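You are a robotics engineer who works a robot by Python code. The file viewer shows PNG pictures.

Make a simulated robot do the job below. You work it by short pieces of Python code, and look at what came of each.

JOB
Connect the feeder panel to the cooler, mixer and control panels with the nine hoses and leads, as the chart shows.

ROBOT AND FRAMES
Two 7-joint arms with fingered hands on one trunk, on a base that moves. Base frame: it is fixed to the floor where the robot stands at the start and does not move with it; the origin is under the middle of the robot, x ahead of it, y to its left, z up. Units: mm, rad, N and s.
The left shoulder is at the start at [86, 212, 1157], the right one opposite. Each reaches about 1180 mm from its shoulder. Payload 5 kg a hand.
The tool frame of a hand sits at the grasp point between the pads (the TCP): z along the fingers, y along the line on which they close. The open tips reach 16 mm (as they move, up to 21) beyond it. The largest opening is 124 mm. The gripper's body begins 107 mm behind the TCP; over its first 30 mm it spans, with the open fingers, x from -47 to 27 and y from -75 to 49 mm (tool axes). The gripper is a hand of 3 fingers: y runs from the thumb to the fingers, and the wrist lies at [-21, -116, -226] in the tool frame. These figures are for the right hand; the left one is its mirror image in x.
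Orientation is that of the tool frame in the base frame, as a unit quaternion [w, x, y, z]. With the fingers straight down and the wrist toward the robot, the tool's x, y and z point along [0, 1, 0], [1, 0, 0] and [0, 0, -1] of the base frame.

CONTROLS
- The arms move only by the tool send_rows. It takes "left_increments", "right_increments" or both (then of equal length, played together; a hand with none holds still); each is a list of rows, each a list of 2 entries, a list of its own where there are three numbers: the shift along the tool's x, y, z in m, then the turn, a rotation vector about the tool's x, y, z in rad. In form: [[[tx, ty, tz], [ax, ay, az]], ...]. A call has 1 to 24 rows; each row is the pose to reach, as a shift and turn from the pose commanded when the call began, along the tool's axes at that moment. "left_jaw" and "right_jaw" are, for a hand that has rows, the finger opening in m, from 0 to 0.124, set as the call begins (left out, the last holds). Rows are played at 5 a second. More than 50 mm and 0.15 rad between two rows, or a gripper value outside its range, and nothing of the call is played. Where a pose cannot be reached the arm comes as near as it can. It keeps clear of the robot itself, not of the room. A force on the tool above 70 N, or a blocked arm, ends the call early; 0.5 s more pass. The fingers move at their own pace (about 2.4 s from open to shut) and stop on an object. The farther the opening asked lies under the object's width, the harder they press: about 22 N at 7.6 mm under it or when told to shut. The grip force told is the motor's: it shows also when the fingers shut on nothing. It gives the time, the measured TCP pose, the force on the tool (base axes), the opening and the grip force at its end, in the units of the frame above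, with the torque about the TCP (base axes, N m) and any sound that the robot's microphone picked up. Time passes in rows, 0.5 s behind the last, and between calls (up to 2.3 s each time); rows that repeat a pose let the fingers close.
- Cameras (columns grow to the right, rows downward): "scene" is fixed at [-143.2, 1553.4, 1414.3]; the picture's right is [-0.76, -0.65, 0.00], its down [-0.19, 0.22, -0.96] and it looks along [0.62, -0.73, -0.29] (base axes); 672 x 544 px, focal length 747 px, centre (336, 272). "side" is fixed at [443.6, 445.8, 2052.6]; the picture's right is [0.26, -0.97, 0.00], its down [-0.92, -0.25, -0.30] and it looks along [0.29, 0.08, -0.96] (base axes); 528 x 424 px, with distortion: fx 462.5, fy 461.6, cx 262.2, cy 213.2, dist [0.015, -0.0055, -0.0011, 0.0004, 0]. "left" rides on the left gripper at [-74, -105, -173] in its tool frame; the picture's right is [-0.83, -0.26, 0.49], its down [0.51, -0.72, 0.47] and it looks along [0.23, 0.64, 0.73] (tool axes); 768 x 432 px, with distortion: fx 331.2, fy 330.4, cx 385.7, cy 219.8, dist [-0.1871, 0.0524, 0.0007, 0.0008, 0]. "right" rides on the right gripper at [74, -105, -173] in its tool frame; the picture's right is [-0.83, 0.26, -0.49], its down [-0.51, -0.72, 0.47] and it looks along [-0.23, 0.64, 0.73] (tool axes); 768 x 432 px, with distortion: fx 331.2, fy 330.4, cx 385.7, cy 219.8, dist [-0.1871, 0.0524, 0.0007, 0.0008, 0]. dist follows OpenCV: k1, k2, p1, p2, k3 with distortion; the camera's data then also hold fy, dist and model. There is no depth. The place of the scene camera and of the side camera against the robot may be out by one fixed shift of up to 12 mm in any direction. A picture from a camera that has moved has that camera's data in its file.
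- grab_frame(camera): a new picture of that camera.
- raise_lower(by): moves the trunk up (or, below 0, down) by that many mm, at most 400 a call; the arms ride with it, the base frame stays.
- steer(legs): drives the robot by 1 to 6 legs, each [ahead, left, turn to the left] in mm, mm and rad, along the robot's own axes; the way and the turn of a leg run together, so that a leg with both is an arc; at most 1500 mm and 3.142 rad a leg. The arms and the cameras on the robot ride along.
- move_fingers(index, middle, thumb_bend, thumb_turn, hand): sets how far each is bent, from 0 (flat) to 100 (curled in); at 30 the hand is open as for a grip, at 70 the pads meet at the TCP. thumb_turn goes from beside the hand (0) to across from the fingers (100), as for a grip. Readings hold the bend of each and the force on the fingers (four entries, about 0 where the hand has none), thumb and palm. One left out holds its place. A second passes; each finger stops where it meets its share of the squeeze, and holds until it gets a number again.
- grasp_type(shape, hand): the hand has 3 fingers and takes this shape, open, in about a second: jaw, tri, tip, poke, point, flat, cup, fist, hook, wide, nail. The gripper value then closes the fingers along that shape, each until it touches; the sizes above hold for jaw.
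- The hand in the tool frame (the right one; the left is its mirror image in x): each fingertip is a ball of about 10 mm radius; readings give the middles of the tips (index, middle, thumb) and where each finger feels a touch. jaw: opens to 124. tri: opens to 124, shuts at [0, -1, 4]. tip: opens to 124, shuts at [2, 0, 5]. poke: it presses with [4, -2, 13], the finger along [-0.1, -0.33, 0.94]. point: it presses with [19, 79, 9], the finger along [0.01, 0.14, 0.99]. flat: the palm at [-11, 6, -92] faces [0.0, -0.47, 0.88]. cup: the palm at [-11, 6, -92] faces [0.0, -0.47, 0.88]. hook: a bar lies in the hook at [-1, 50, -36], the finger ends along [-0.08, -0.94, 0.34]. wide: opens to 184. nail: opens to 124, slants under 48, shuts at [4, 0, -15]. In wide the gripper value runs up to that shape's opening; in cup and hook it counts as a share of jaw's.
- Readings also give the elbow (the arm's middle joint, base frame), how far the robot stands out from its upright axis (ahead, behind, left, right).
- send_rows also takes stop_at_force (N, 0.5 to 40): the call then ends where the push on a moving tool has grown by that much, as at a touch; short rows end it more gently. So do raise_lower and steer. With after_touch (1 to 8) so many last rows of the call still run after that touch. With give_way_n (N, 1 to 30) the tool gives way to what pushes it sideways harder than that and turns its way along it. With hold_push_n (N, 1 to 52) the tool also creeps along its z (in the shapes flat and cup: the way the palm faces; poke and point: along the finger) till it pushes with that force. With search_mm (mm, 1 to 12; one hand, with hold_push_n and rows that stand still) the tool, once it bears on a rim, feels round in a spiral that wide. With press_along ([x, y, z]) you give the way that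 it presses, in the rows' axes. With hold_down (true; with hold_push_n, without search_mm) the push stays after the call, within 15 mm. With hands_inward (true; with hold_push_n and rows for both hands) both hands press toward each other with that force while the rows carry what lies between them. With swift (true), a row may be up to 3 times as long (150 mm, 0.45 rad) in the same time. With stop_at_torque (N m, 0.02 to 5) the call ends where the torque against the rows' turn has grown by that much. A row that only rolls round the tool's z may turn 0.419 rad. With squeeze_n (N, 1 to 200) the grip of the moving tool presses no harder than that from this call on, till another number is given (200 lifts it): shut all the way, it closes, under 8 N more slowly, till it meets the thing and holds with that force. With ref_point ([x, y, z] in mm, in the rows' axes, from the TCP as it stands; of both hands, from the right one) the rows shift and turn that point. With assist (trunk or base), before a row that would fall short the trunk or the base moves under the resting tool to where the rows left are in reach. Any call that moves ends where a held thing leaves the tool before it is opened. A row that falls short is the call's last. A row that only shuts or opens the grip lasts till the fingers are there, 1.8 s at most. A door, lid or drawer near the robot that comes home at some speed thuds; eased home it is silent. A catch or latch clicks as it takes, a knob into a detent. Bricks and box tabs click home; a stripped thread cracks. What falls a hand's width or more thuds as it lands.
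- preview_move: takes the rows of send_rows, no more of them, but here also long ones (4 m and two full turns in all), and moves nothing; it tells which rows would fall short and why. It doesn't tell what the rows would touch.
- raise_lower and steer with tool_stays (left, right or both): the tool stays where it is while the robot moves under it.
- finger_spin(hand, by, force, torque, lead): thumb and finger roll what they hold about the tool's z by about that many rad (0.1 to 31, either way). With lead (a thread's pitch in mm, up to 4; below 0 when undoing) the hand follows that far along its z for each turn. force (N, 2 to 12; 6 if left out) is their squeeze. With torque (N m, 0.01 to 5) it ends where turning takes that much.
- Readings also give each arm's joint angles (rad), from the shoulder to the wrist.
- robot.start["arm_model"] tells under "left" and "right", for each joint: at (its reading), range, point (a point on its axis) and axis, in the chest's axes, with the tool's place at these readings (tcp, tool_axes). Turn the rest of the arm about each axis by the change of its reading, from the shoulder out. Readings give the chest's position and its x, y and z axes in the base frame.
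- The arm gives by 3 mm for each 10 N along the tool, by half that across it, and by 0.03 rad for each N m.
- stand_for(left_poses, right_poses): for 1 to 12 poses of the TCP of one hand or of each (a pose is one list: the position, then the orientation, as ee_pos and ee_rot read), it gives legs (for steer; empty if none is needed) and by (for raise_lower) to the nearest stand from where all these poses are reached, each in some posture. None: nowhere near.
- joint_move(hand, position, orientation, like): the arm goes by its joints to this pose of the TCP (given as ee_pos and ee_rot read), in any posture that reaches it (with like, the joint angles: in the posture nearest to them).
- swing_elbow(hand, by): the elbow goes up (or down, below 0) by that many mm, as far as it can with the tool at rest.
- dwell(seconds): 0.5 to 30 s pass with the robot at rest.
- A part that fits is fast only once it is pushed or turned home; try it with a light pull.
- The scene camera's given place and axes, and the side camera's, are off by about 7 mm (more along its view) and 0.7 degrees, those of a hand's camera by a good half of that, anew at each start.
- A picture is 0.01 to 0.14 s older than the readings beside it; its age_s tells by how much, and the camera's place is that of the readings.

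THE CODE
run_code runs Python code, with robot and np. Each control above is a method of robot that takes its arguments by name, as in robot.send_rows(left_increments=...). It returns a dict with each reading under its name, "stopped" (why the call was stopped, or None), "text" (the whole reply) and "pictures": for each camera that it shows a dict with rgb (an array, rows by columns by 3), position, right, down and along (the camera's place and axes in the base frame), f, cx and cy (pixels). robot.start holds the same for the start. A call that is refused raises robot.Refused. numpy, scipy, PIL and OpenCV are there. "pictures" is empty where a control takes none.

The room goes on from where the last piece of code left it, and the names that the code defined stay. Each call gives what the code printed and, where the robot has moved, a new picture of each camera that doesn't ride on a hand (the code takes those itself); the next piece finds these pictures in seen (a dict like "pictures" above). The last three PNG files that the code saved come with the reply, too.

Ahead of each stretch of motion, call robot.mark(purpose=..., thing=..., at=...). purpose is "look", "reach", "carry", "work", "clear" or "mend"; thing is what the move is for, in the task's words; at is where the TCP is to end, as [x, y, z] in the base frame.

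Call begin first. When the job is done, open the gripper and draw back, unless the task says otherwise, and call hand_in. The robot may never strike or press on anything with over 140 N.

Request:
begin()

```text
The code runs in /workdir/runs/start0.
t: 0.0
left_ee_pos: [406.1, 508.6, 1268.6]
left_ee_rot: [-0.001, 0.708, 0.706, 0.0]
left_wrist_force: [0.3, 0.4, -0.1]
left_wrist_torque: [-0.02, -0.01, 0.0]
left_finger_gap: 123.9
left_grasp_force: 0.1
left_shape: jaw
left_bend: [30.0, 30.0, 30.0, 97.0]
left_finger forces: [0.0, 0.1, 0.0, 0.1, 0.1, 0.0]
left_fingertips: [[-8.8, 71.0, 4.2], [16.1, 70.0, 4.9], [-0.3, -71.8, 2.3]]
left_joint angles: [0.38, 1.45, 1.244, 2.138, 1.726, -1.957, 0.49]
left_elbow: [90.7, 689.8, 1130.9]
right_ee_pos: [700.1, 122.4, 1206.8]
right_ee_rot: [0.0, 0.708, 0.706, -0.001]
right_wrist_force: [-0.5, 0.4, -0.6]
right_wrist_torque: [0.0, 0.0, -0.01]
right_finger_gap: 123.5
right_grasp_force: 0.1
right_shape: jaw
right_bend: [30.0, 30.0, 30.0, 97.0]
right_finger forces: [0.0, 0.0, 0.1, 0.0, 0.1, 0.0]
right_fingertips: [[9.0, 70.4, 3.1], [-16.1, 71.9, 5.3], [-0.4, -72.0, 1.9]]
right_joint angles: [2.192, 0.199, -1.025, 1.74, 1.009, -2.011, 1.25]
right_elbow: [561.7, -277.4, 1200.8]
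trunk travel left (down, up): [-350.0, 213.0]
robot x, y, heading: [0.1, 2.0, 0.002]
stands out: [795.0, 284.0, 770.0, 356.0]
chest position: [70.5, 0.5, 1167.5]
chest axes: [[0.8428, 0.0, -0.5382], [0.0, 1.0, 0.0], [0.5382, 0.0, 0.8428]]
at 0 s; pictures: scene, side
```

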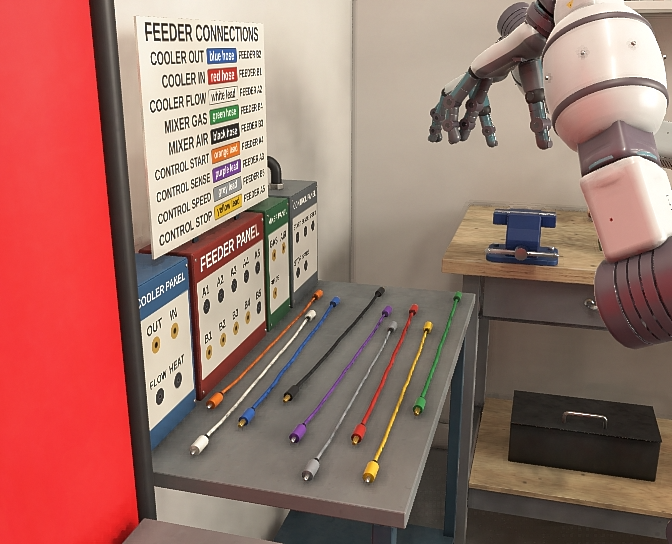

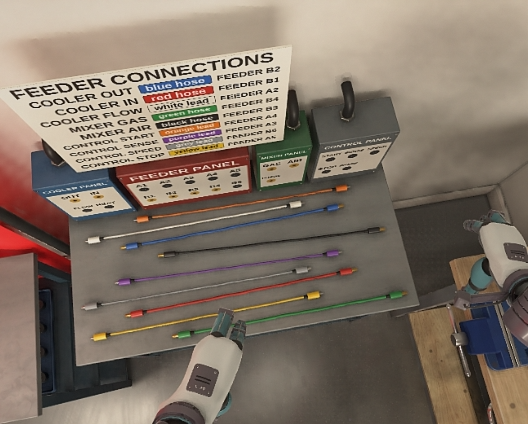

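```python
import numpy as np, cv2, json
from PIL import Image
print(robot.start.keys())
print(robot.start['arm_model'])
P={}
for c in ['scene','side','left','right']:
    r=robot.grab_frame(camera=c)
    p=r['pictures'][c]; P[c]=p
    print(c,{k:v for k,v in p.items() if k!='rgb'})
def save(img,name,scale=1,box=None):
    im=Image.fromarray(np.asarray(img).astype(np.uint8))
    if box: im=im.crop(box)
    if scale!=1: im=im.resize((int(im.width*scale),int(im.height*scale)),Image.LANCZOS)
    im.save(name)
save(P['scene']['rgb'],'a.png',3,(120,0,480,500))
save(P['left']['rgb'],'l.png',1.5)
save(P['right']['rgb'],'r.png',1.5)
```

```text
dict_keys(['stopped', 'text', 't', 'left_ee_pos', 'left_ee_rot', 'left_wrist_force', 'left_wrist_torque', 'left_finger_gap', 'left_grasp_force', 'left_shape', 'left_bend', 'left_finger forces', 'left_fingertips', 'left_joint angles', 'left_elbow', 'right_ee_pos', 'right_ee_rot', 'right_wrist_force', 'right_wrist_torque', 'right_finger_gap', 'right_grasp_force', 'right_shape', 'right_bend', 'right_finger forces', 'right_fingertips', 'right_joint angles', 'right_elbow', 'trunk travel left (down, up)', 'robot x, y, heading', 'stands out', 'chest position', 'chest axes', 'pictures', 'arm_model'])
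{'left': {'at': [0.38013, 1.45019, 1.24425, 2.13733, 1.72578, -1.95669, 0.48991], 'range': [[-1.15192, 2.96706], [-0.40143, 2.56563], [-2.56563, 2.56563], [0.03491, 2.51327], [-2.86234, 2.86234], [-2.00713, 2.00713], [-3.00197, 3.00197]], 'point': [[20.0, 127.9, 0.0], [20.0, 211.7, 0.0], [26.4, 354.2, -16.0], [39.5, 690.7, -17.8], [30.4, 661.3, 124.7], [10.3, 530.2, 394.1], [61.8, 530.2, 374.9]], 'axis': [[0.0, -1.0, 0.0], [0.9286, 0.0, 0.371], [-0.0446, -0.9927, 0.1117], [0.9977, -0.0386, 0.0557], [0.067, 0.4366, -0.8971], [-0.1642, -0.8821, -0.4416], [-0.937, -0.0004, 0.3493]], 'slides': [False, False, False, False, False, False, False], 'tcp': [229.2, 509.0, 266.3], 'tool_axes': [[-0.0002, 1.0, 0.0007], [0.8429, -0.0002, 0.5381], [0.5381, 0.0007, -0.8429]]}, 'right': {'at': [2.19248, 0.19862, -1.02398, 1.74044, 1.0088, -2.00992, 1.24948], 'range': [[-1.15192, 2.96706], [-0.40143, 2.56563], [-2.56563, 2.56563], [0.03491, 2.51327], [-2.86234, 2.86234], [-2.00713, 2.00713], [-3.00197, 3.00197]], 'point': [[20.0, -128.0, 0.0], [20.0, -211.7, 0.0], [134.4, -240.1, 81.9], [395.3, -276.1, 291.8], [380.4, -156.6, 374.1], [290.9, 101.2, 499.3], [342.4, 101.2, 480.1]], 'axis': [[0.0, -1.0, 0.0], [0.5824, 0.0, -0.8129], [0.7969, -0.1973, 0.571], [-0.5809, -0.5097, 0.6346], [-0.2979, 0.8587, 0.417], [0.3314, -0.3166, 0.8888], [0.9369, -0.0004, -0.3495]], 'slides': [False, False, False, False, False, False, False], 'tcp': [509.8, 122.5, 371.5], 'tool_axes': [[0.0007, 1.0, 0.0006], [0.843, -0.0009, 0.5379], [0.5379, 0.0001, -0.843]]}}
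scene {'position': array([-143.2, 1553.4, 1414.3]), 'right': array([-0.7617, -0.6479,  0.    ]), 'down': array([-0.1892,  0.2224, -0.9564]), 'along': array([ 0.6197, -0.7285, -0.292 ]), 'f': 747.3, 'cx': 336.0, 'cy': 272.0, 'age_s': 0.093}
side {'position': array([ 443.6,  445.8, 2052.6]), 'right': array([ 0.2586, -0.966 ,  0.    ]), 'down': array([-0.9229, -0.2471, -0.2953]), 'along': array([ 0.2853,  0.0764, -0.9554]), 'f': 462.5, 'cx': 262.2, 'cy': 213.2, 'fy': 461.6, 'dist': array([ 0.015 , -0.0055, -0.0011,  0.0004,  0.    ]), 'model': 'radial', 'age_s': 0.072}
left {'position': array([ 302.2,  434.9, 1441.2]), 'right': array([-0.2602, -0.8296, -0.4941]), 'down': array([-0.7212,  0.5071, -0.4718]), 'along': array([ 0.6419,  0.2335, -0.7303]), 'f': 331.2, 'cx': 385.7, 'cy': 219.8, 'fy': 330.4, 'dist': array([-0.1871,  0.0524,  0.0007,  0.0008,  0.    ]), 'model': 'radial', 'age_s': 0.033}
right {'position': array([ 593.8,  197.3, 1378.8]), 'right': array([ 0.261 , -0.8309,  0.4916]), 'down': array([-0.7227, -0.5057, -0.4712]), 'along': array([ 0.64  , -0.2323, -0.7324]), 'f': 331.2, 'cx': 385.7, 'cy': 219.8, 'fy': 330.4, 'dist': array([-0.1871,  0.0524,  0.0007,  0.0008,  0.    ]), 'model': 'radial', 'age_s': 0.03}
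at 0 s; pictures: a.png, l.png, r.png
```

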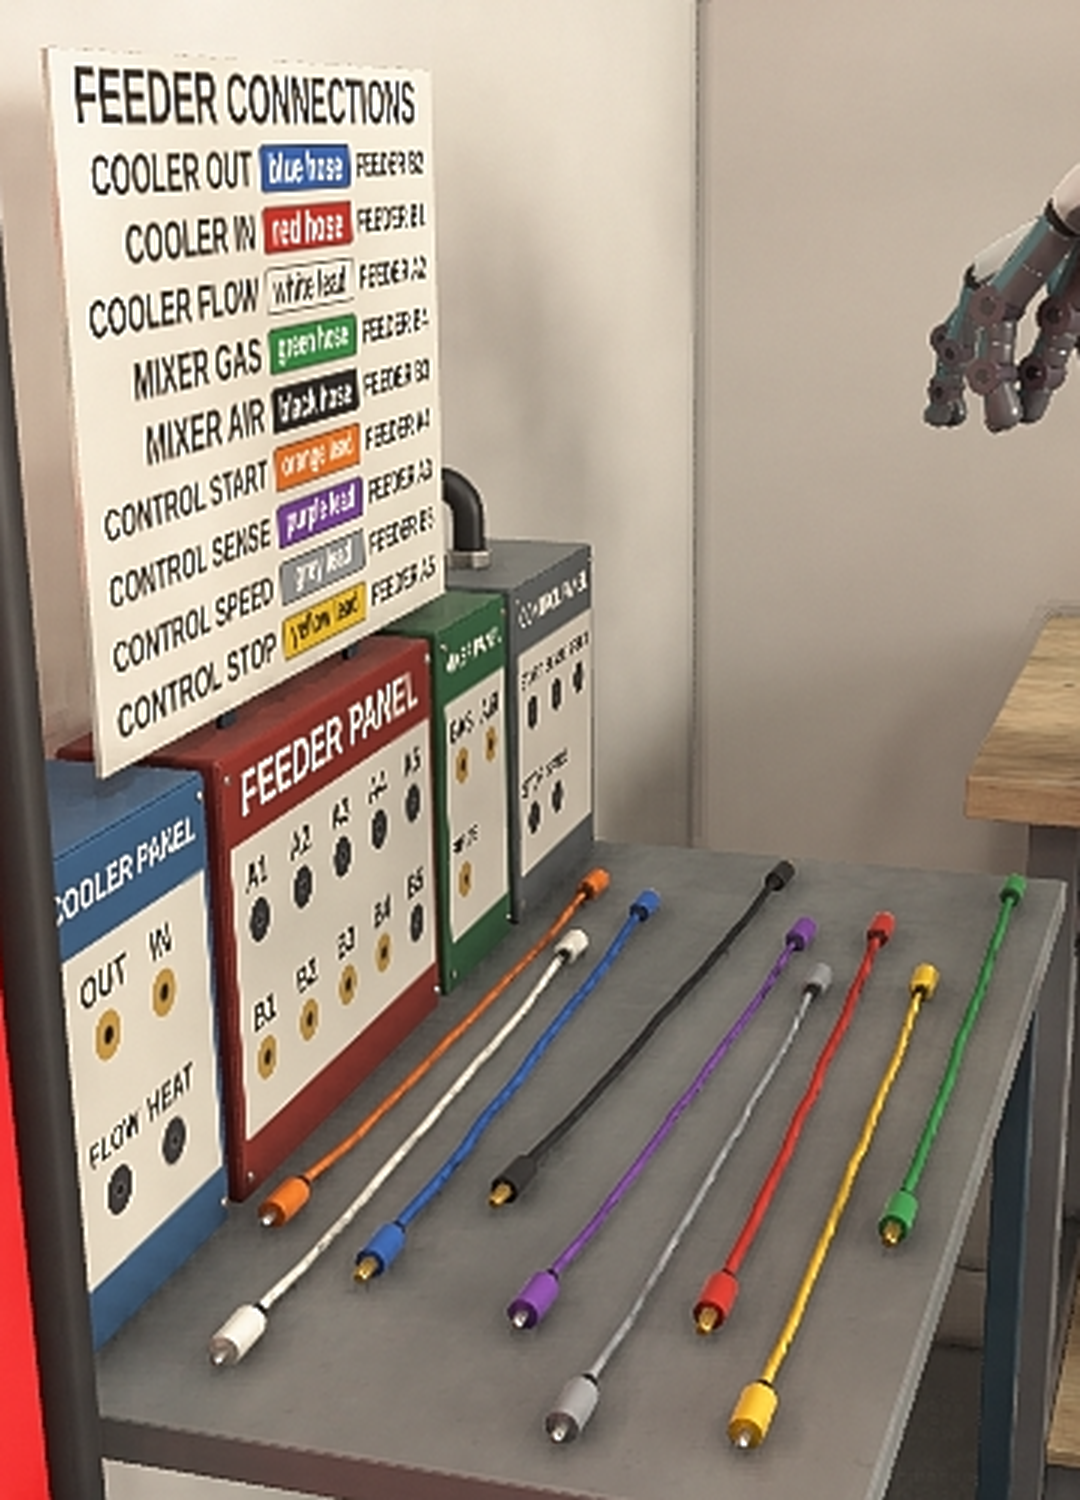

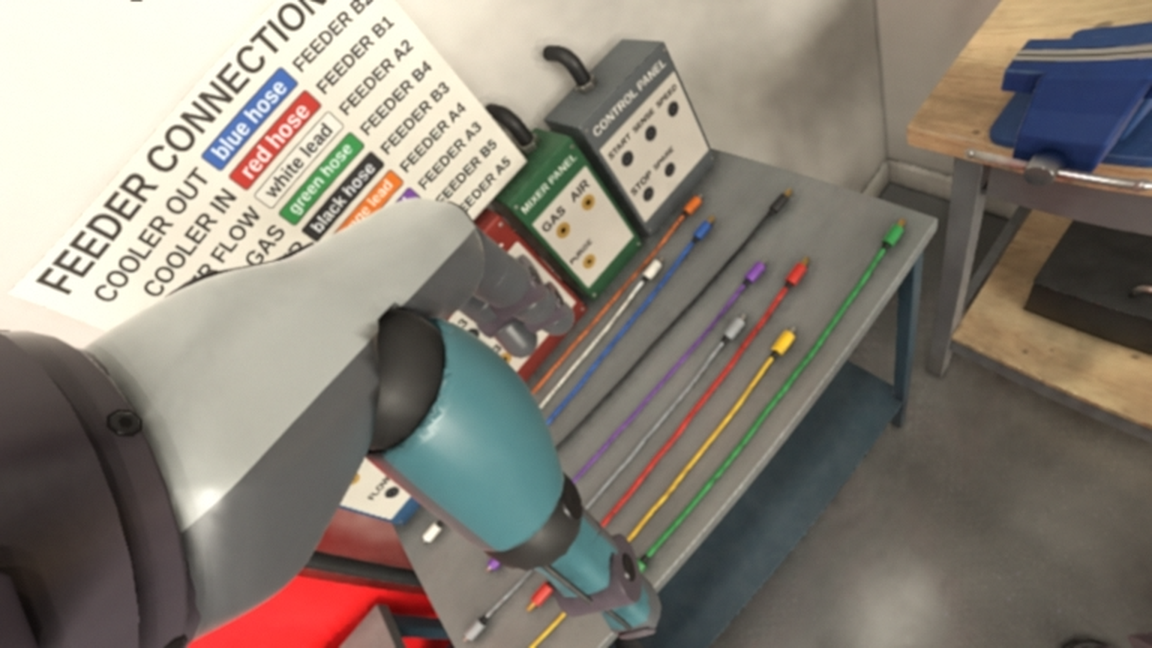

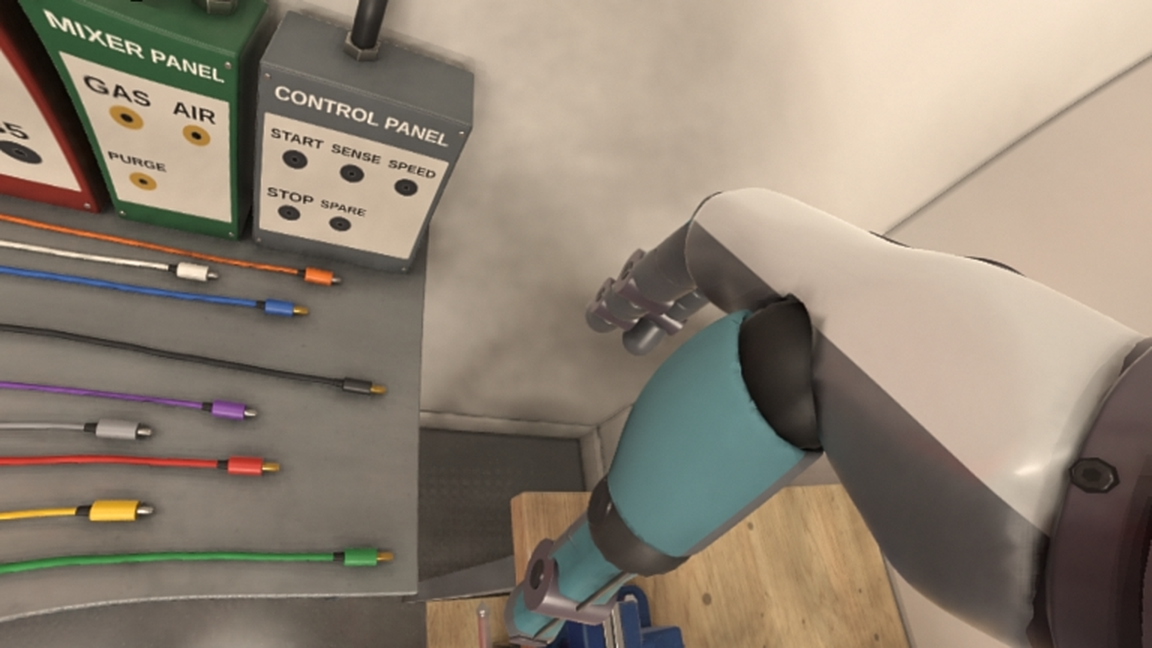

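```python
def grab(c,n=1):
    acc=None
    for i in range(n):
        p=robot.grab_frame(camera=c)['pictures'][c]
        a=np.asarray(p['rgb']).astype(np.float32)
        acc=a if acc is None else acc+a
    p=dict(p); p['rgb']=np.clip(acc/n+0.5,0,255).astype(np.uint8); p['name']=c
    return p
P0={c:grab(c,6) for c in ['scene','side','left','right']}
from PIL import ImageDraw
def zoom(p,box,scale,name,grid=10,marks=None):
    img=p['rgb'] if isinstance(p,dict) else p
    im=Image.fromarray(img).crop(box)
    im=im.resize((int(im.width*scale),int(im.height*scale)),Image.BICUBIC)
    d=ImageDraw.Draw(im)
    if grid:
        for x in range((box[0]//grid+1)*grid,box[2],grid):
            X=(x+0.5-box[0])*scale
            d.line([(X,0),(X,8)],fill=(255,255,0))
            if x%(2*grid)==0: d.text((X+2,8),str(x),fill=(255,255,0))
        for y in range((box[1]//grid+1)*grid,box[3],grid):
            Y=(y+0.5-box[1])*scale
            d.line([(0,Y),(8,Y)],fill=(255,255,0))
            if y%(2*grid)==0: d.text((10,Y-5),str(y),fill=(255,255,0))
    if marks is not None:
        for m in marks:
            X=(m[0]+0.5-box[0])*scale;Y=(m[1]+0.5-box[1])*scale
            d.line([(X-5,Y),(X+5,Y)],fill=(0,255,255));d.line([(X,Y-5),(X,Y+5)],fill=(0,255,255))
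    im.save(name)
zoom(P0['side'],(20,90,420,370),4,'a.png')
zoom(P0['scene'],(130,170,330,440),5,'b.png')
zoom(P0['right'],(0,0,330,420),3.5,'c.png')
```

```text
at 0 s; pictures: a.png, b.png, c.png
```

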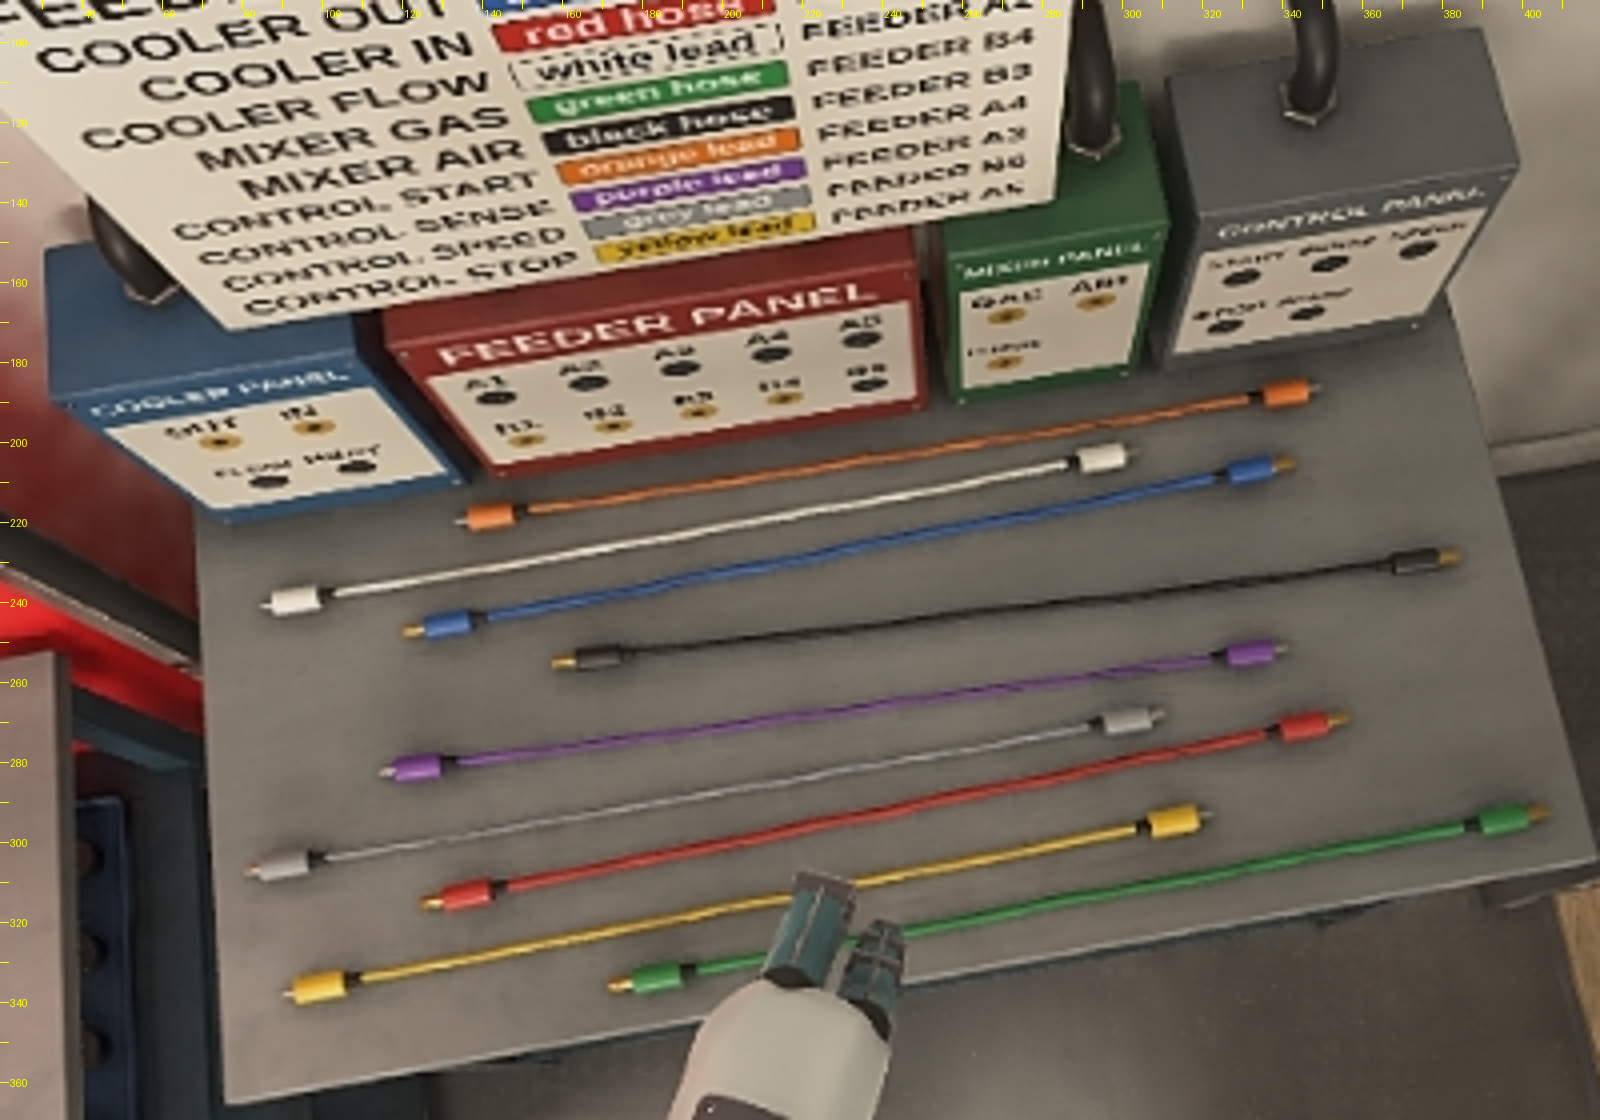

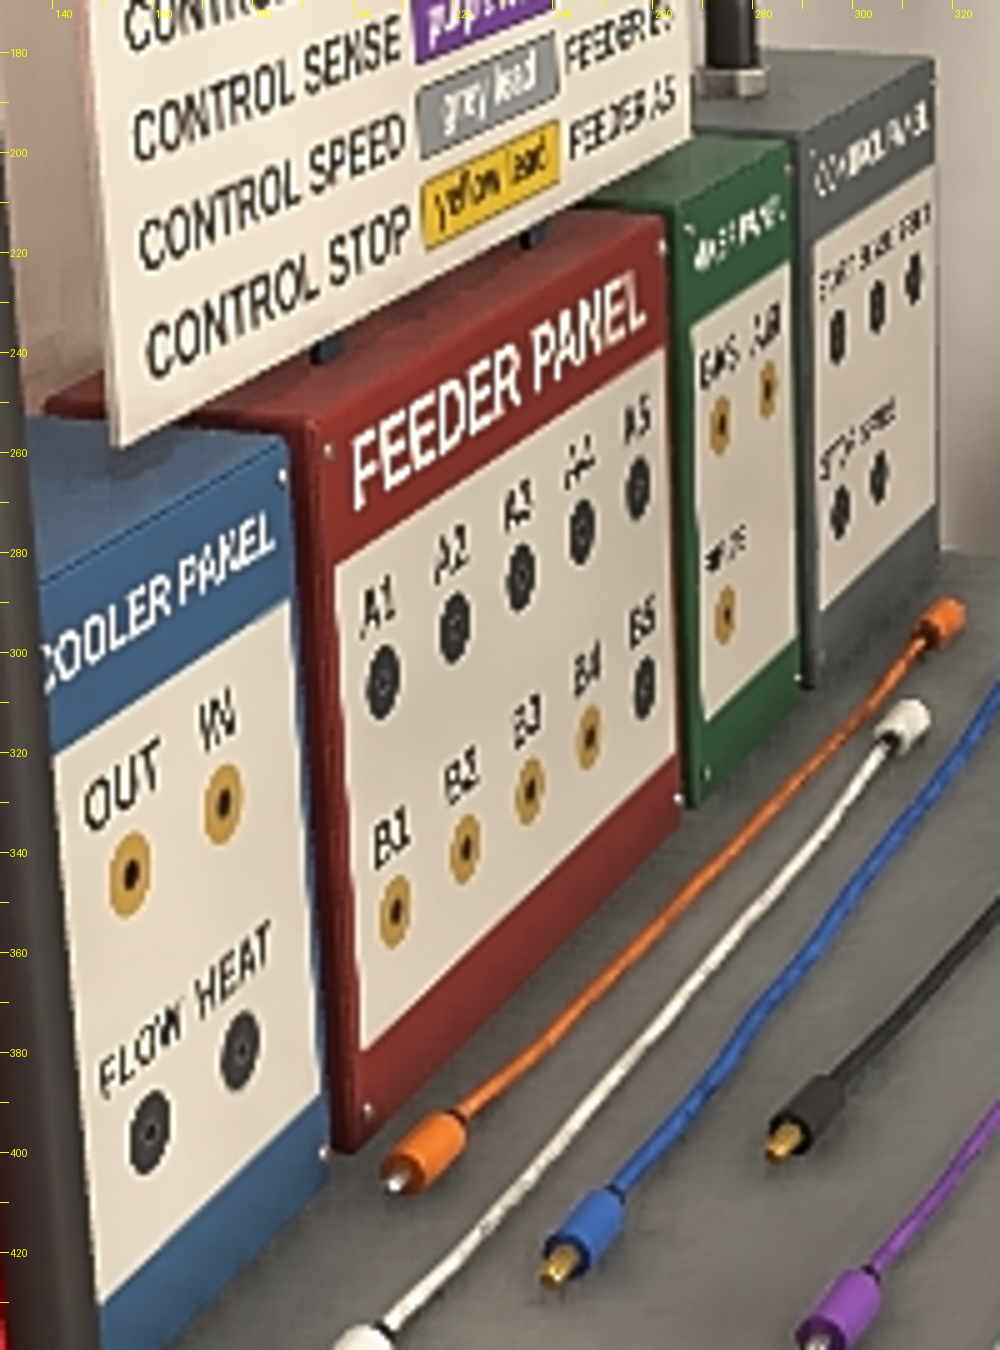

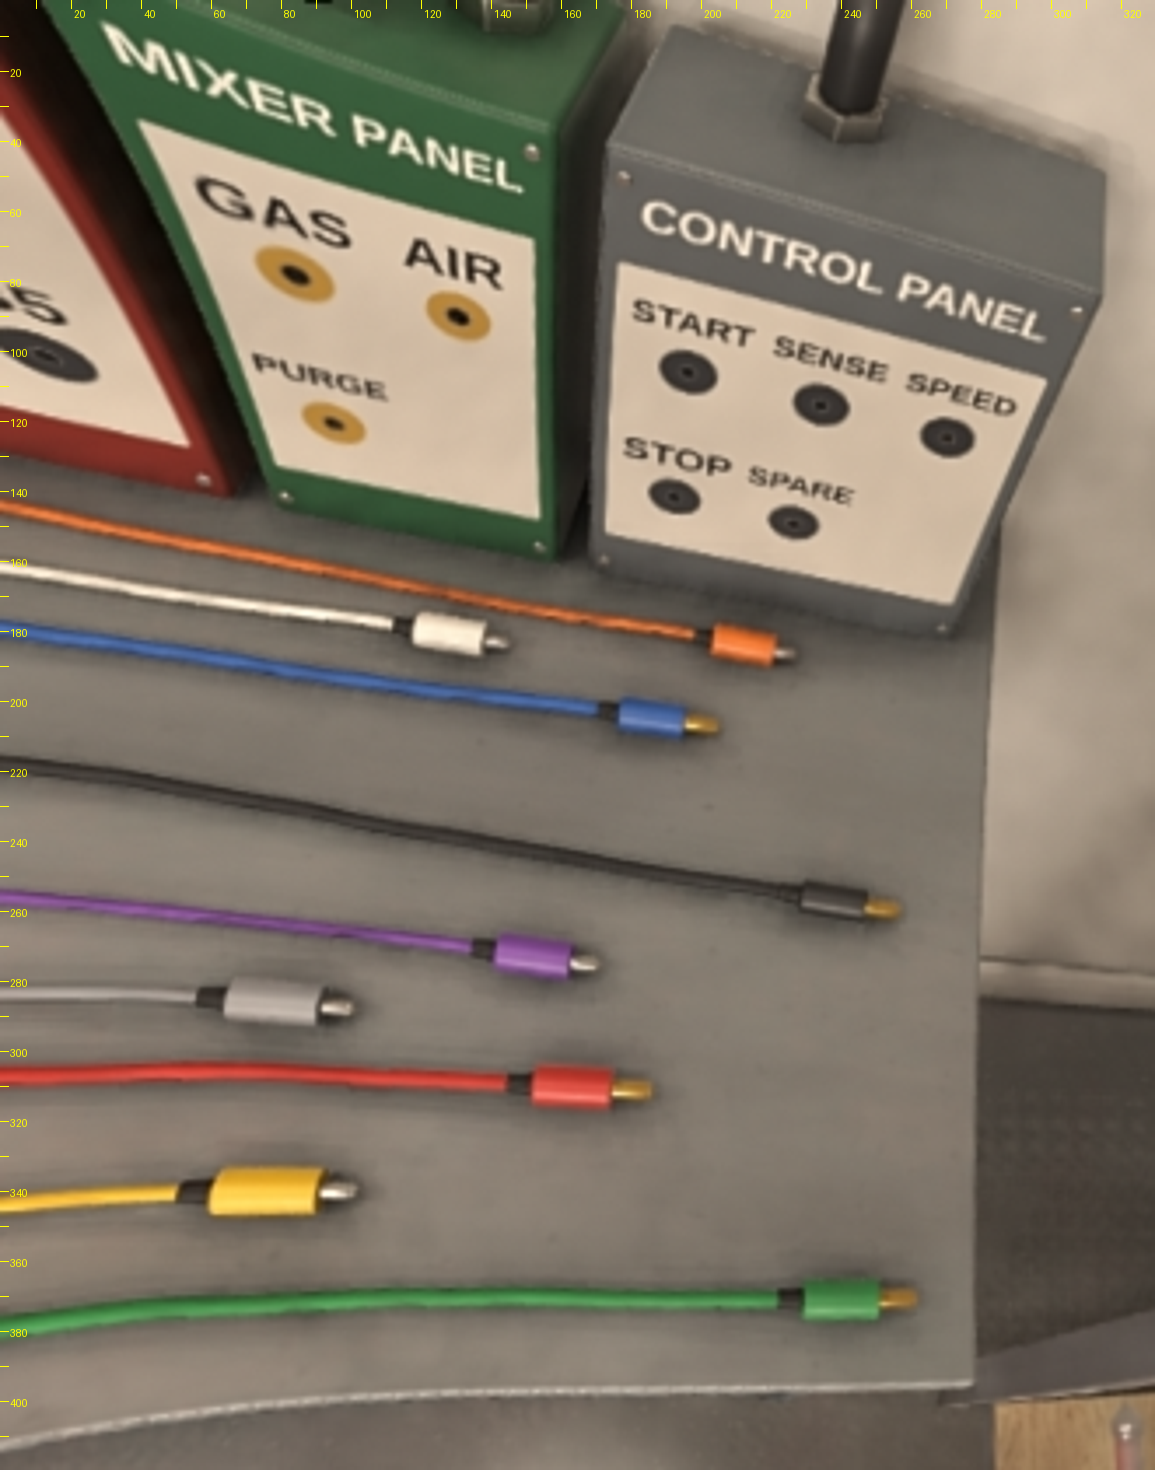

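```python
zoom(P0['left'],(330,20,640,260),5,'a.png')
zoom(P0['scene'],(170,270,490,540),5,'b.png')
zoom(P0['left'],(220,250,480,432),5,'c.png')
```

```text
at 0 s; pictures: a.png, b.png, c.png
```

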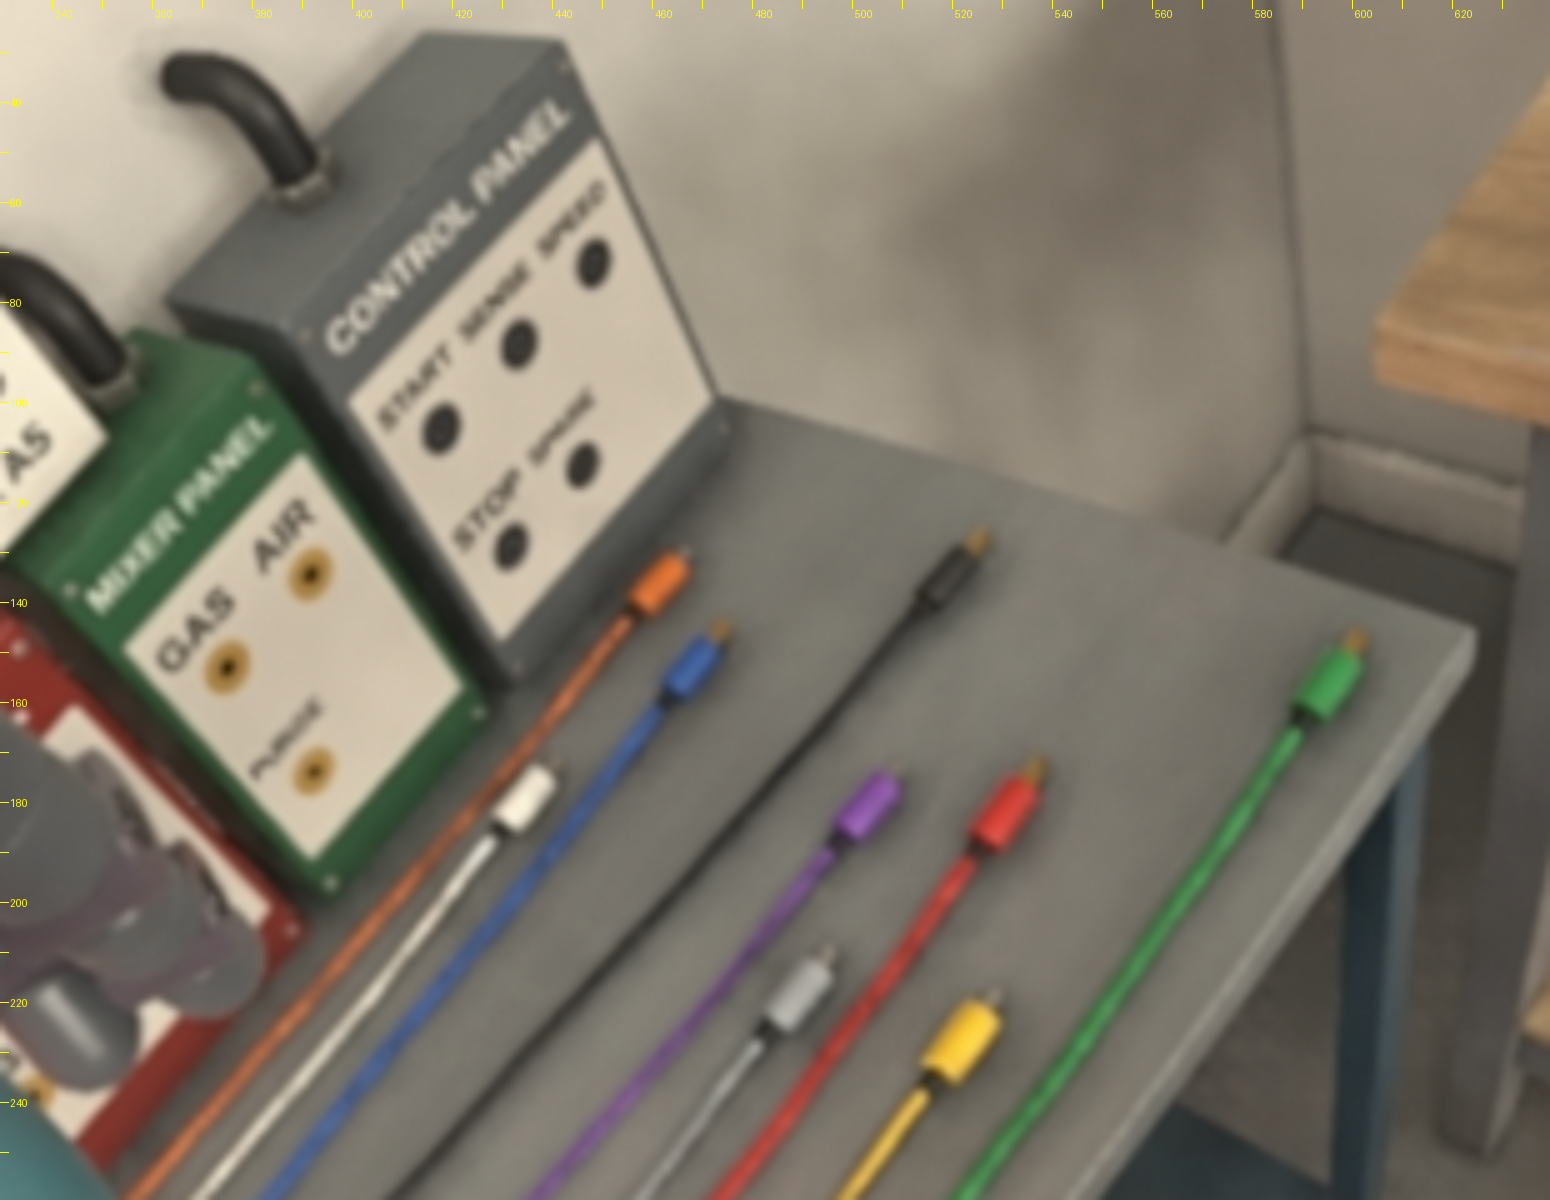

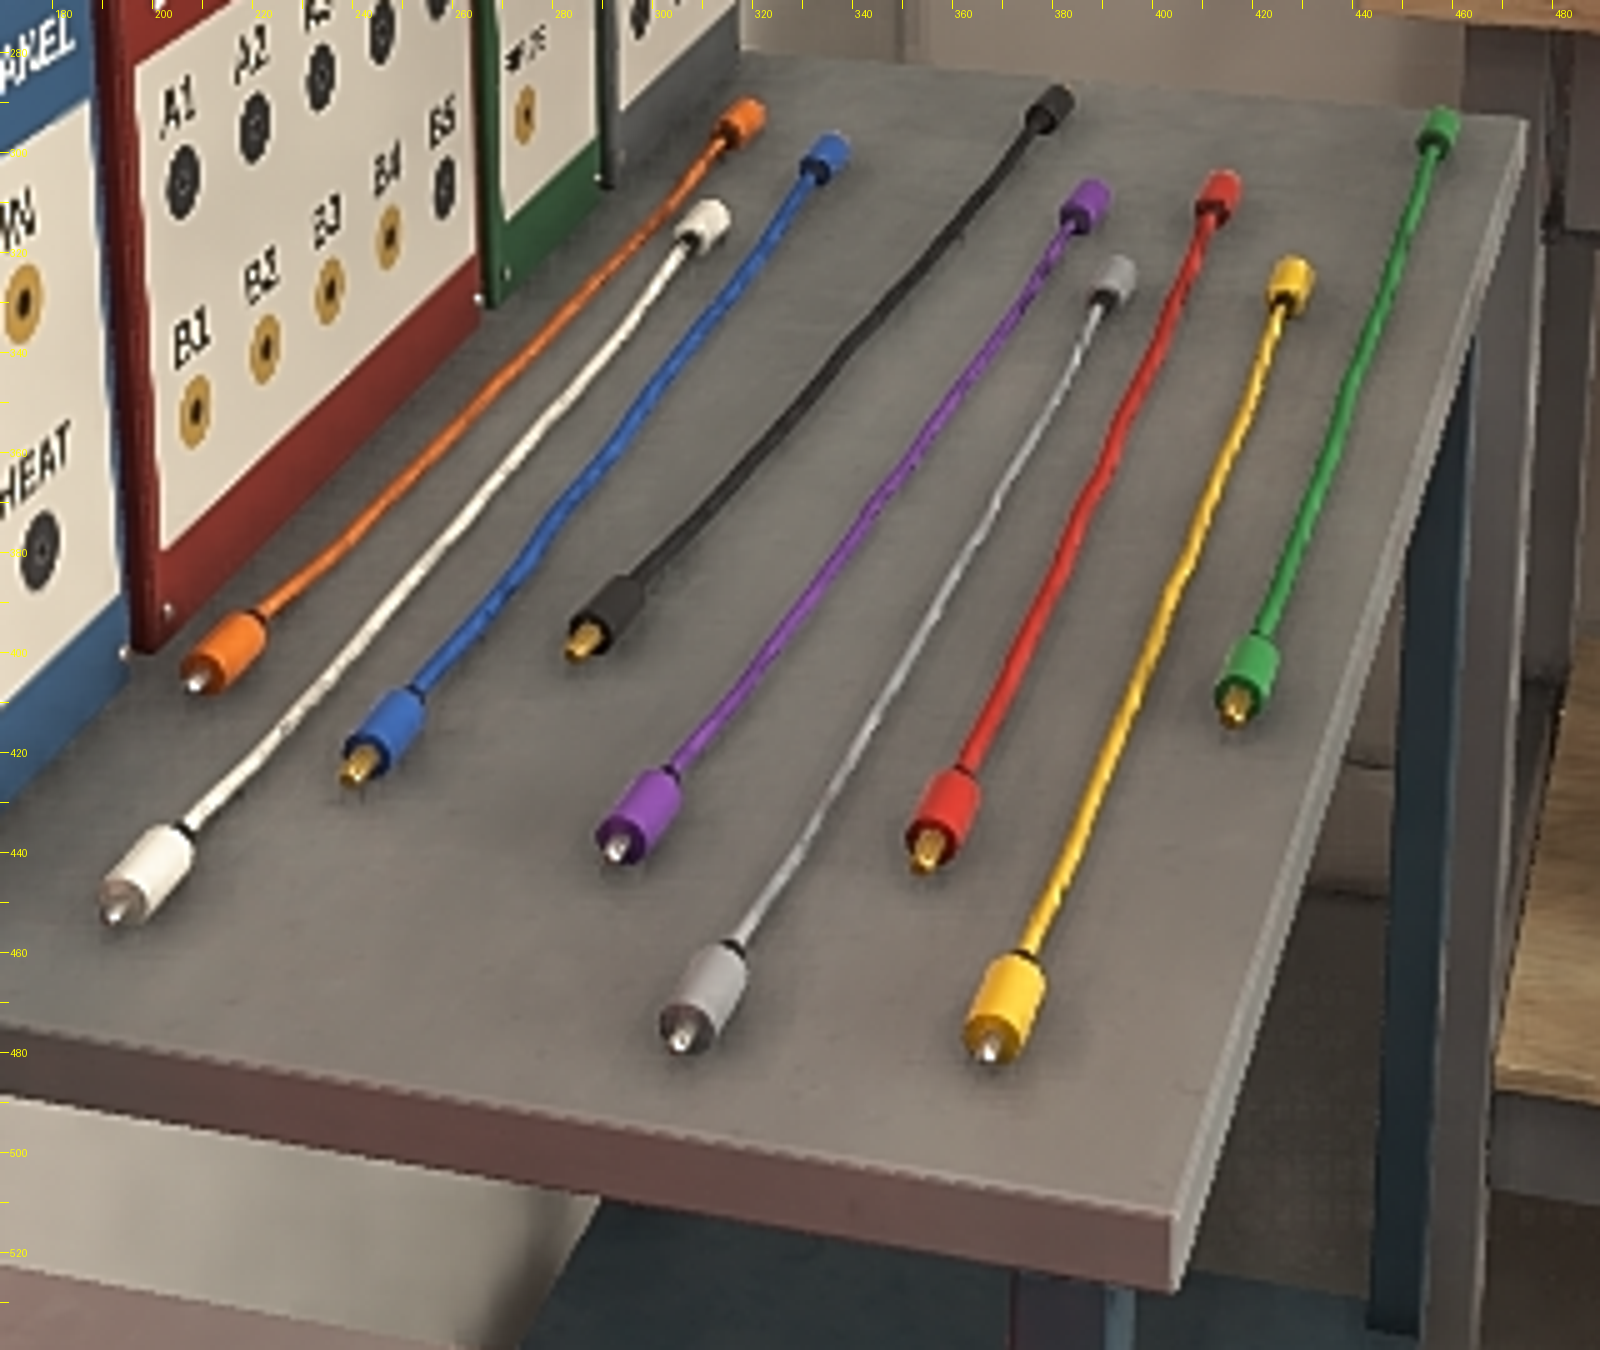

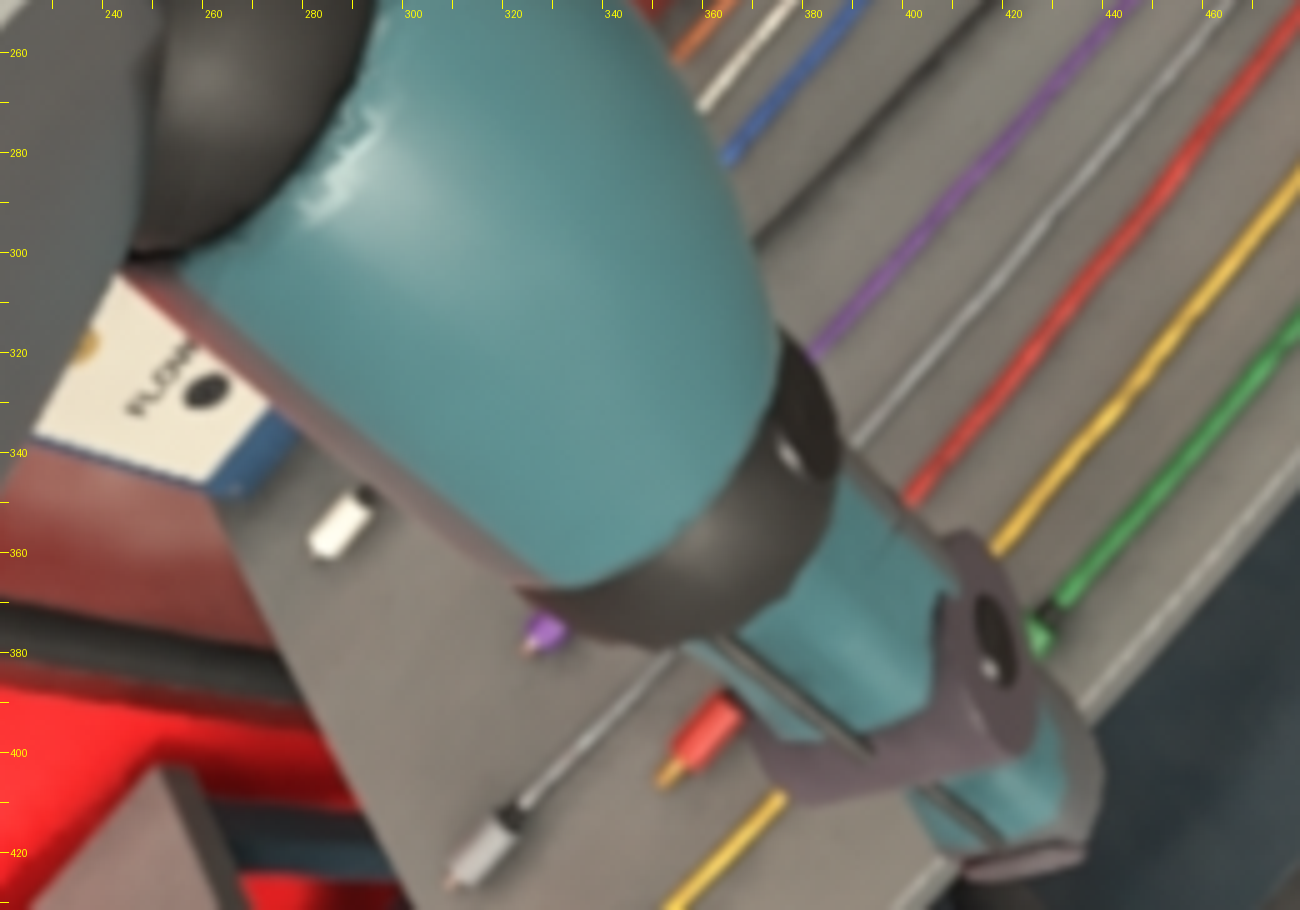

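```python
from scipy.spatial.transform import Rotation as Rot
from scipy.optimize import least_squares
def camR(p): 
    R=np.array([p['right'],p['down'],p['along']],float).T
    U,_,Vt=np.linalg.svd(R); return U@Vt
def proj(p,X,corr=None):
    R=camR(p); C=np.array(p['position'],float)
    if corr is not None:
        C=C+R@corr[:3]; R=R@Rot.from_rotvec(corr[3:6]).as_matrix()
    Xc=(np.atleast_2d(X)-C)@R
    x=Xc[:,0]/Xc[:,2]; y=Xc[:,1]/Xc[:,2]
    if 'dist' in p:
        k1,k2,p1,p2,k3=p['dist']; r2=x*x+y*y; d=1+k1*r2+k2*r2*r2+k3*r2**3
        x,y=x*d+2*p1*x*y+p2*(r2+2*x*x), y*d+p1*(r2+2*y*y)+2*p2*x*y
    out=np.stack([p['f']*x+p['cx'],p.get('fy',p['f'])*y+p['cy']],1)
    return out[0] if np.ndim(X)==1 else out
def ray(p,uv,corr=None):
    R=camR(p); C=np.array(p['position'],float)
    if corr is not None:
        C=C+R@corr[:3]; R=R@Rot.from_rotvec(corr[3:6]).as_matrix()
    K=np.array([[p['f'],0,p['cx']],[0,p.get('fy',p['f']),p['cy']],[0,0,1]])
    d=np.array(p.get('dist',np.zeros(5)),float)
    xy=cv2.undistortPointsIter(np.array(uv,float).reshape(1,1,2),K,d,None,None,(3,100,1e-9)).ravel()
    v=R@np.array([xy[0],xy[1],1]); return C,v/np.linalg.norm(v)
def tri(rays):
    A=np.zeros((3,3));b=np.zeros(3)
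    for C,v in rays:
        M=np.eye(3)-np.outer(v,v);A+=M;b+=M@C
    return np.linalg.solve(A,b)
def Z(box,s,d): return {k:np.array([box[0]+v[0]/s-0.5,box[1]+v[1]/s-0.5]) for k,v in d.items()}
O={'scene':{},'side':{},'left':{},'right':{}}
O['scene'].update(Z((130,170),5,dict(OUT=(130,874),IN=(223,803),FLOW=(150,1131),HEAT=(240,1050),A1=(383,682),A2=(455,627),A3=(521,577),A4=(581,531),A5=(637,487),B1=(395,911),B2=(465,849),B3=(530,791),B4=(589,737),B5=(645,687),GAS=(721,425),AIR=(768,389),PURGE=(725,614),START=(837,337),SENSE=(877,307),SPEED=(914,278),STOP=(840,511),SPARE=(879,477))))
O['side'].update(Z((20,90),4,dict(OUT=(219,442),IN=(313,427),FLOW=(268,481),HEAT=(357,466),A1=(496,397),A2=(588,383),A3=(680,368),A4=(771,354),A5=(861,339),B1=(526,440),B2=(612,426),B3=(698,412),B4=(784,398),B5=(869,384),GAS=(1006,316),AIR=(1096,301),PURGE=(1005,362),START=(1241,277),SENSE=(1329,263),SPEED=(1417,249),STOP=(1224,326),SPARE=(1307,313),
 orangeL=(491,516),whiteL=(296,600),blueL=(447,623),blackL=(598,657),purpleL=(417,768),greyL=(284,864),redL=(467,896),yellowL=(319,986),greenL=(657,977),orangeR=(1286,392),whiteR=(1102,459),blueR=(1250,470),blackR=(1415,561),purpleR=(1250,653),greyR=(1126,720),redR=(1303,725),yellowR=(1174,821),greenR=(1504,820),TFR=(1597,858),TFL=(226,1104))))
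O['scene'].update(Z((170,270),5,dict(orangeL=(224,652),whiteL=(148,873),blueL=(385,734),blackL=(607,614),purpleL=(640,816),greyL=(704,997),redL=(943,815),yellowL=(1005,1007),greenL=(1247,676),orangeR=(742,121),whiteR=(704,225),blueR=(826,157),blackR=(1051,110),purpleR=(1085,206),greyR=(1113,282),redR=(1219,198),yellowR=(1290,285),greenR=(1439,131),TFR=(1526,120),TFL=(1174,1215))))
O['right'].update(Z((0,0),3.5,dict(GAS=(295,275),AIR=(458,316),PURGE=(334,423),START=(688,372),SENSE=(821,405),SPEED=(947,438),STOP=(674,496),SPARE=(793,522),B5=(47,355),orangeR=(744,645),whiteR=(449,634),blueR=(652,717),blackR=(834,900),purpleR=(533,956),greyR=(272,1001),redR=(572,1087),yellowR=(265,1191),greenR=(841,1299),TFR=(973,1384))))
O['left'].update(Z((330,20),5,dict(GAS=(227,667),AIR=(311,574),PURGE=(314,772),START=(441,429),SENSE=(519,344),SPEED=(593,263),STOP=(511,547),SPARE=(582,465),orangeR=(659,584),whiteR=(525,798),blueR=(693,668),blackR=(948,577),purpleR=(869,807),greyR=(798,994),redR=(1005,815),yellowR=(961,1042),greenR=(1328,683),TFR=(1476,632))))
O['left'].update(Z((220,250),5,dict(FLOW=(206,391),whiteL=(340,527),redL=(708,732),greyL=(484,848))))
names=list(O['side'].keys()); cams=['scene','side','left','right']
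X0=np.array([tri([ray(P0[c],O[c][n]) for c in cams if n in O[c]]) for n in names])
def res(x):
    cr=x[:24].reshape(4,6); X=x[24:].reshape(-1,3); r=[]
    for i,c in enumerate(cams):
        idx=[j for j,n in enumerate(names) if n in O[c]]
        r+=list(((proj(P0[c],X[idx],cr[i])-np.array([O[c][names[j]] for j in idx]))/0.3).ravel())
        s=(8,0.008) if i<2 else (3,0.005)
        r+=list(cr[i,:3]/s[0])+list(cr[i,3:]/s[1])
    pz=X[[j for j,n in enumerate(names) if n[0].islower()],2]
    r+=list((pz-pz.mean())/0.7)
    return np.array(r)
s=least_squares(res,np.r_[np.zeros(24),X0.ravel()],x_scale='jac')
CR={c:s.x[:24].reshape(4,6)[i] for i,c in enumerate(cams)}
W={n:s.x[24:].reshape(-1,3)[j] for j,n in enumerate(names)}
np.set_printoptions(precision=3,suppress=True,linewidth=160)
print(np.sqrt(np.mean(s.fun**2)));print(CR)
for j,n in enumerate(names): print(n,W[n].round(1),X0[j].round(1))
```

```text
0.45359812341660255
{'scene': array([ 7.41 ,  4.189,  0.59 , -0.005,  0.002,  0.001]), 'side': array([-5.363,  0.89 ,  2.503, -0.004,  0.   ,  0.005]), 'left': array([-0.73 , -1.662, -3.107, -0.   ,  0.009, -0.002]), 'right': array([-1.47 , -0.478,  2.67 ,  0.008,  0.005,  0.003])}
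OUT [ 667.8  974.1 1003.7] [ 675.2  973.9 1009.4]
IN [ 691.   923.6 1003.7] [ 698.6  923.2 1009.6]
FLOW [668.5 973.7 924.2] [672.7 975.2 930.1]
HEAT [692.1 923.  923.8] [700.1 922.5 929.8]
A1 [ 736.8  824.2 1003.3] [ 744.8  823.8 1010. ]
A2 [ 759.5  773.7 1003.5] [ 767.6  773.2 1010.5]
A3 [ 782.8  723.  1003.3] [ 791.   722.6 1010.8]
A4 [ 805.8  672.8 1003.1] [ 814.1  672.3 1011. ]
A5 [ 828.8  622.6 1003.6] [ 837.2  622.2 1011.8]
B1 [736.4 824.6 924. ] [744.7 823.9 930.7]
B2 [759.4 774.1 923.8] [767.8 773.5 930.9]
B3 [782.5 723.4 923.8] [791.1 722.8 931.3]
B4 [806.1 672.6 923.7] [814.7 672.1 931.6]
B5 [829.2 621.8 923.6] [832.  622.1 929.5]
GAS [ 866.   540.7 1002.8] [ 868.6  543.1 1006.9]
AIR [ 889.3  490.1 1002.9] [ 892.3  492.5 1006.7]
PURGE [866.3 540.8 923.6] [868.5 542.9 928.3]
START [ 927.4  408.2 1002.4] [ 931.   410.5 1005.8]
SENSE [ 950.5  357.5 1002.4] [ 954.4  359.9 1005.5]
SPEED [ 973.3  307.1 1002.5] [ 977.6  309.4 1005.5]
STOP [927.1 408.3 923.5] [929.8 410.7 927.8]
SPARE [950.2 357.8 923.4] [953.2 360.2 927.5]
orangeL [696.1 851.1 860.6] [704.5 850.1 867. ]
whiteL [607.9 956.1 860.9] [612.3 956.9 867.2]
blueL [618.2 854.7 860.2] [627.1 853.2 866. ]
blackL [622.1 751.9 860.3] [631.2 750.  866.8]
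purpleL [523.5 841.6 860.6] [532.3 839.3 866.2]
greyL [444.5 901.3 860.7] [449.6 900.9 867. ]
redL [455.7 784.  860.7] [460.9 783.3 867.7]
yellowL [379.5 853.6 861. ] [388.6 850.5 866. ]
greenL [438.  653.2 860.4] [447.7 649.7 866.7]
orangeR [916.4 354.7 861. ] [918.6 357.1 866.4]
whiteR [838.9 465.2 861.2] [840.5 467.1 867.3]
blueR [856.2 366.  860.6] [858.1 368.4 866.3]
blackR [822.2 247.  859.9] [824.2 249.6 866. ]
purpleR [733.  340.1 860.2] [734.8 342.1 867.3]
greyR [669.  408.2 861.5] [670.6 409.5 869.8]
redR [694.7 296.4 860.2] [696.4 298.8 868.3]
yellowR [613.3 364.3 861.2] [615.3 365.7 870.4]
greenR [668.7 161.1 860.6] [670.1 164.9 870.4]
TFR [661.1  96.  849.5] [662.5 101.1 860.6]
TFL [299.5 888.1 851.4] [308.2 884.  855.3]
at 0 s; pictures: none, as the robot has not moved
```

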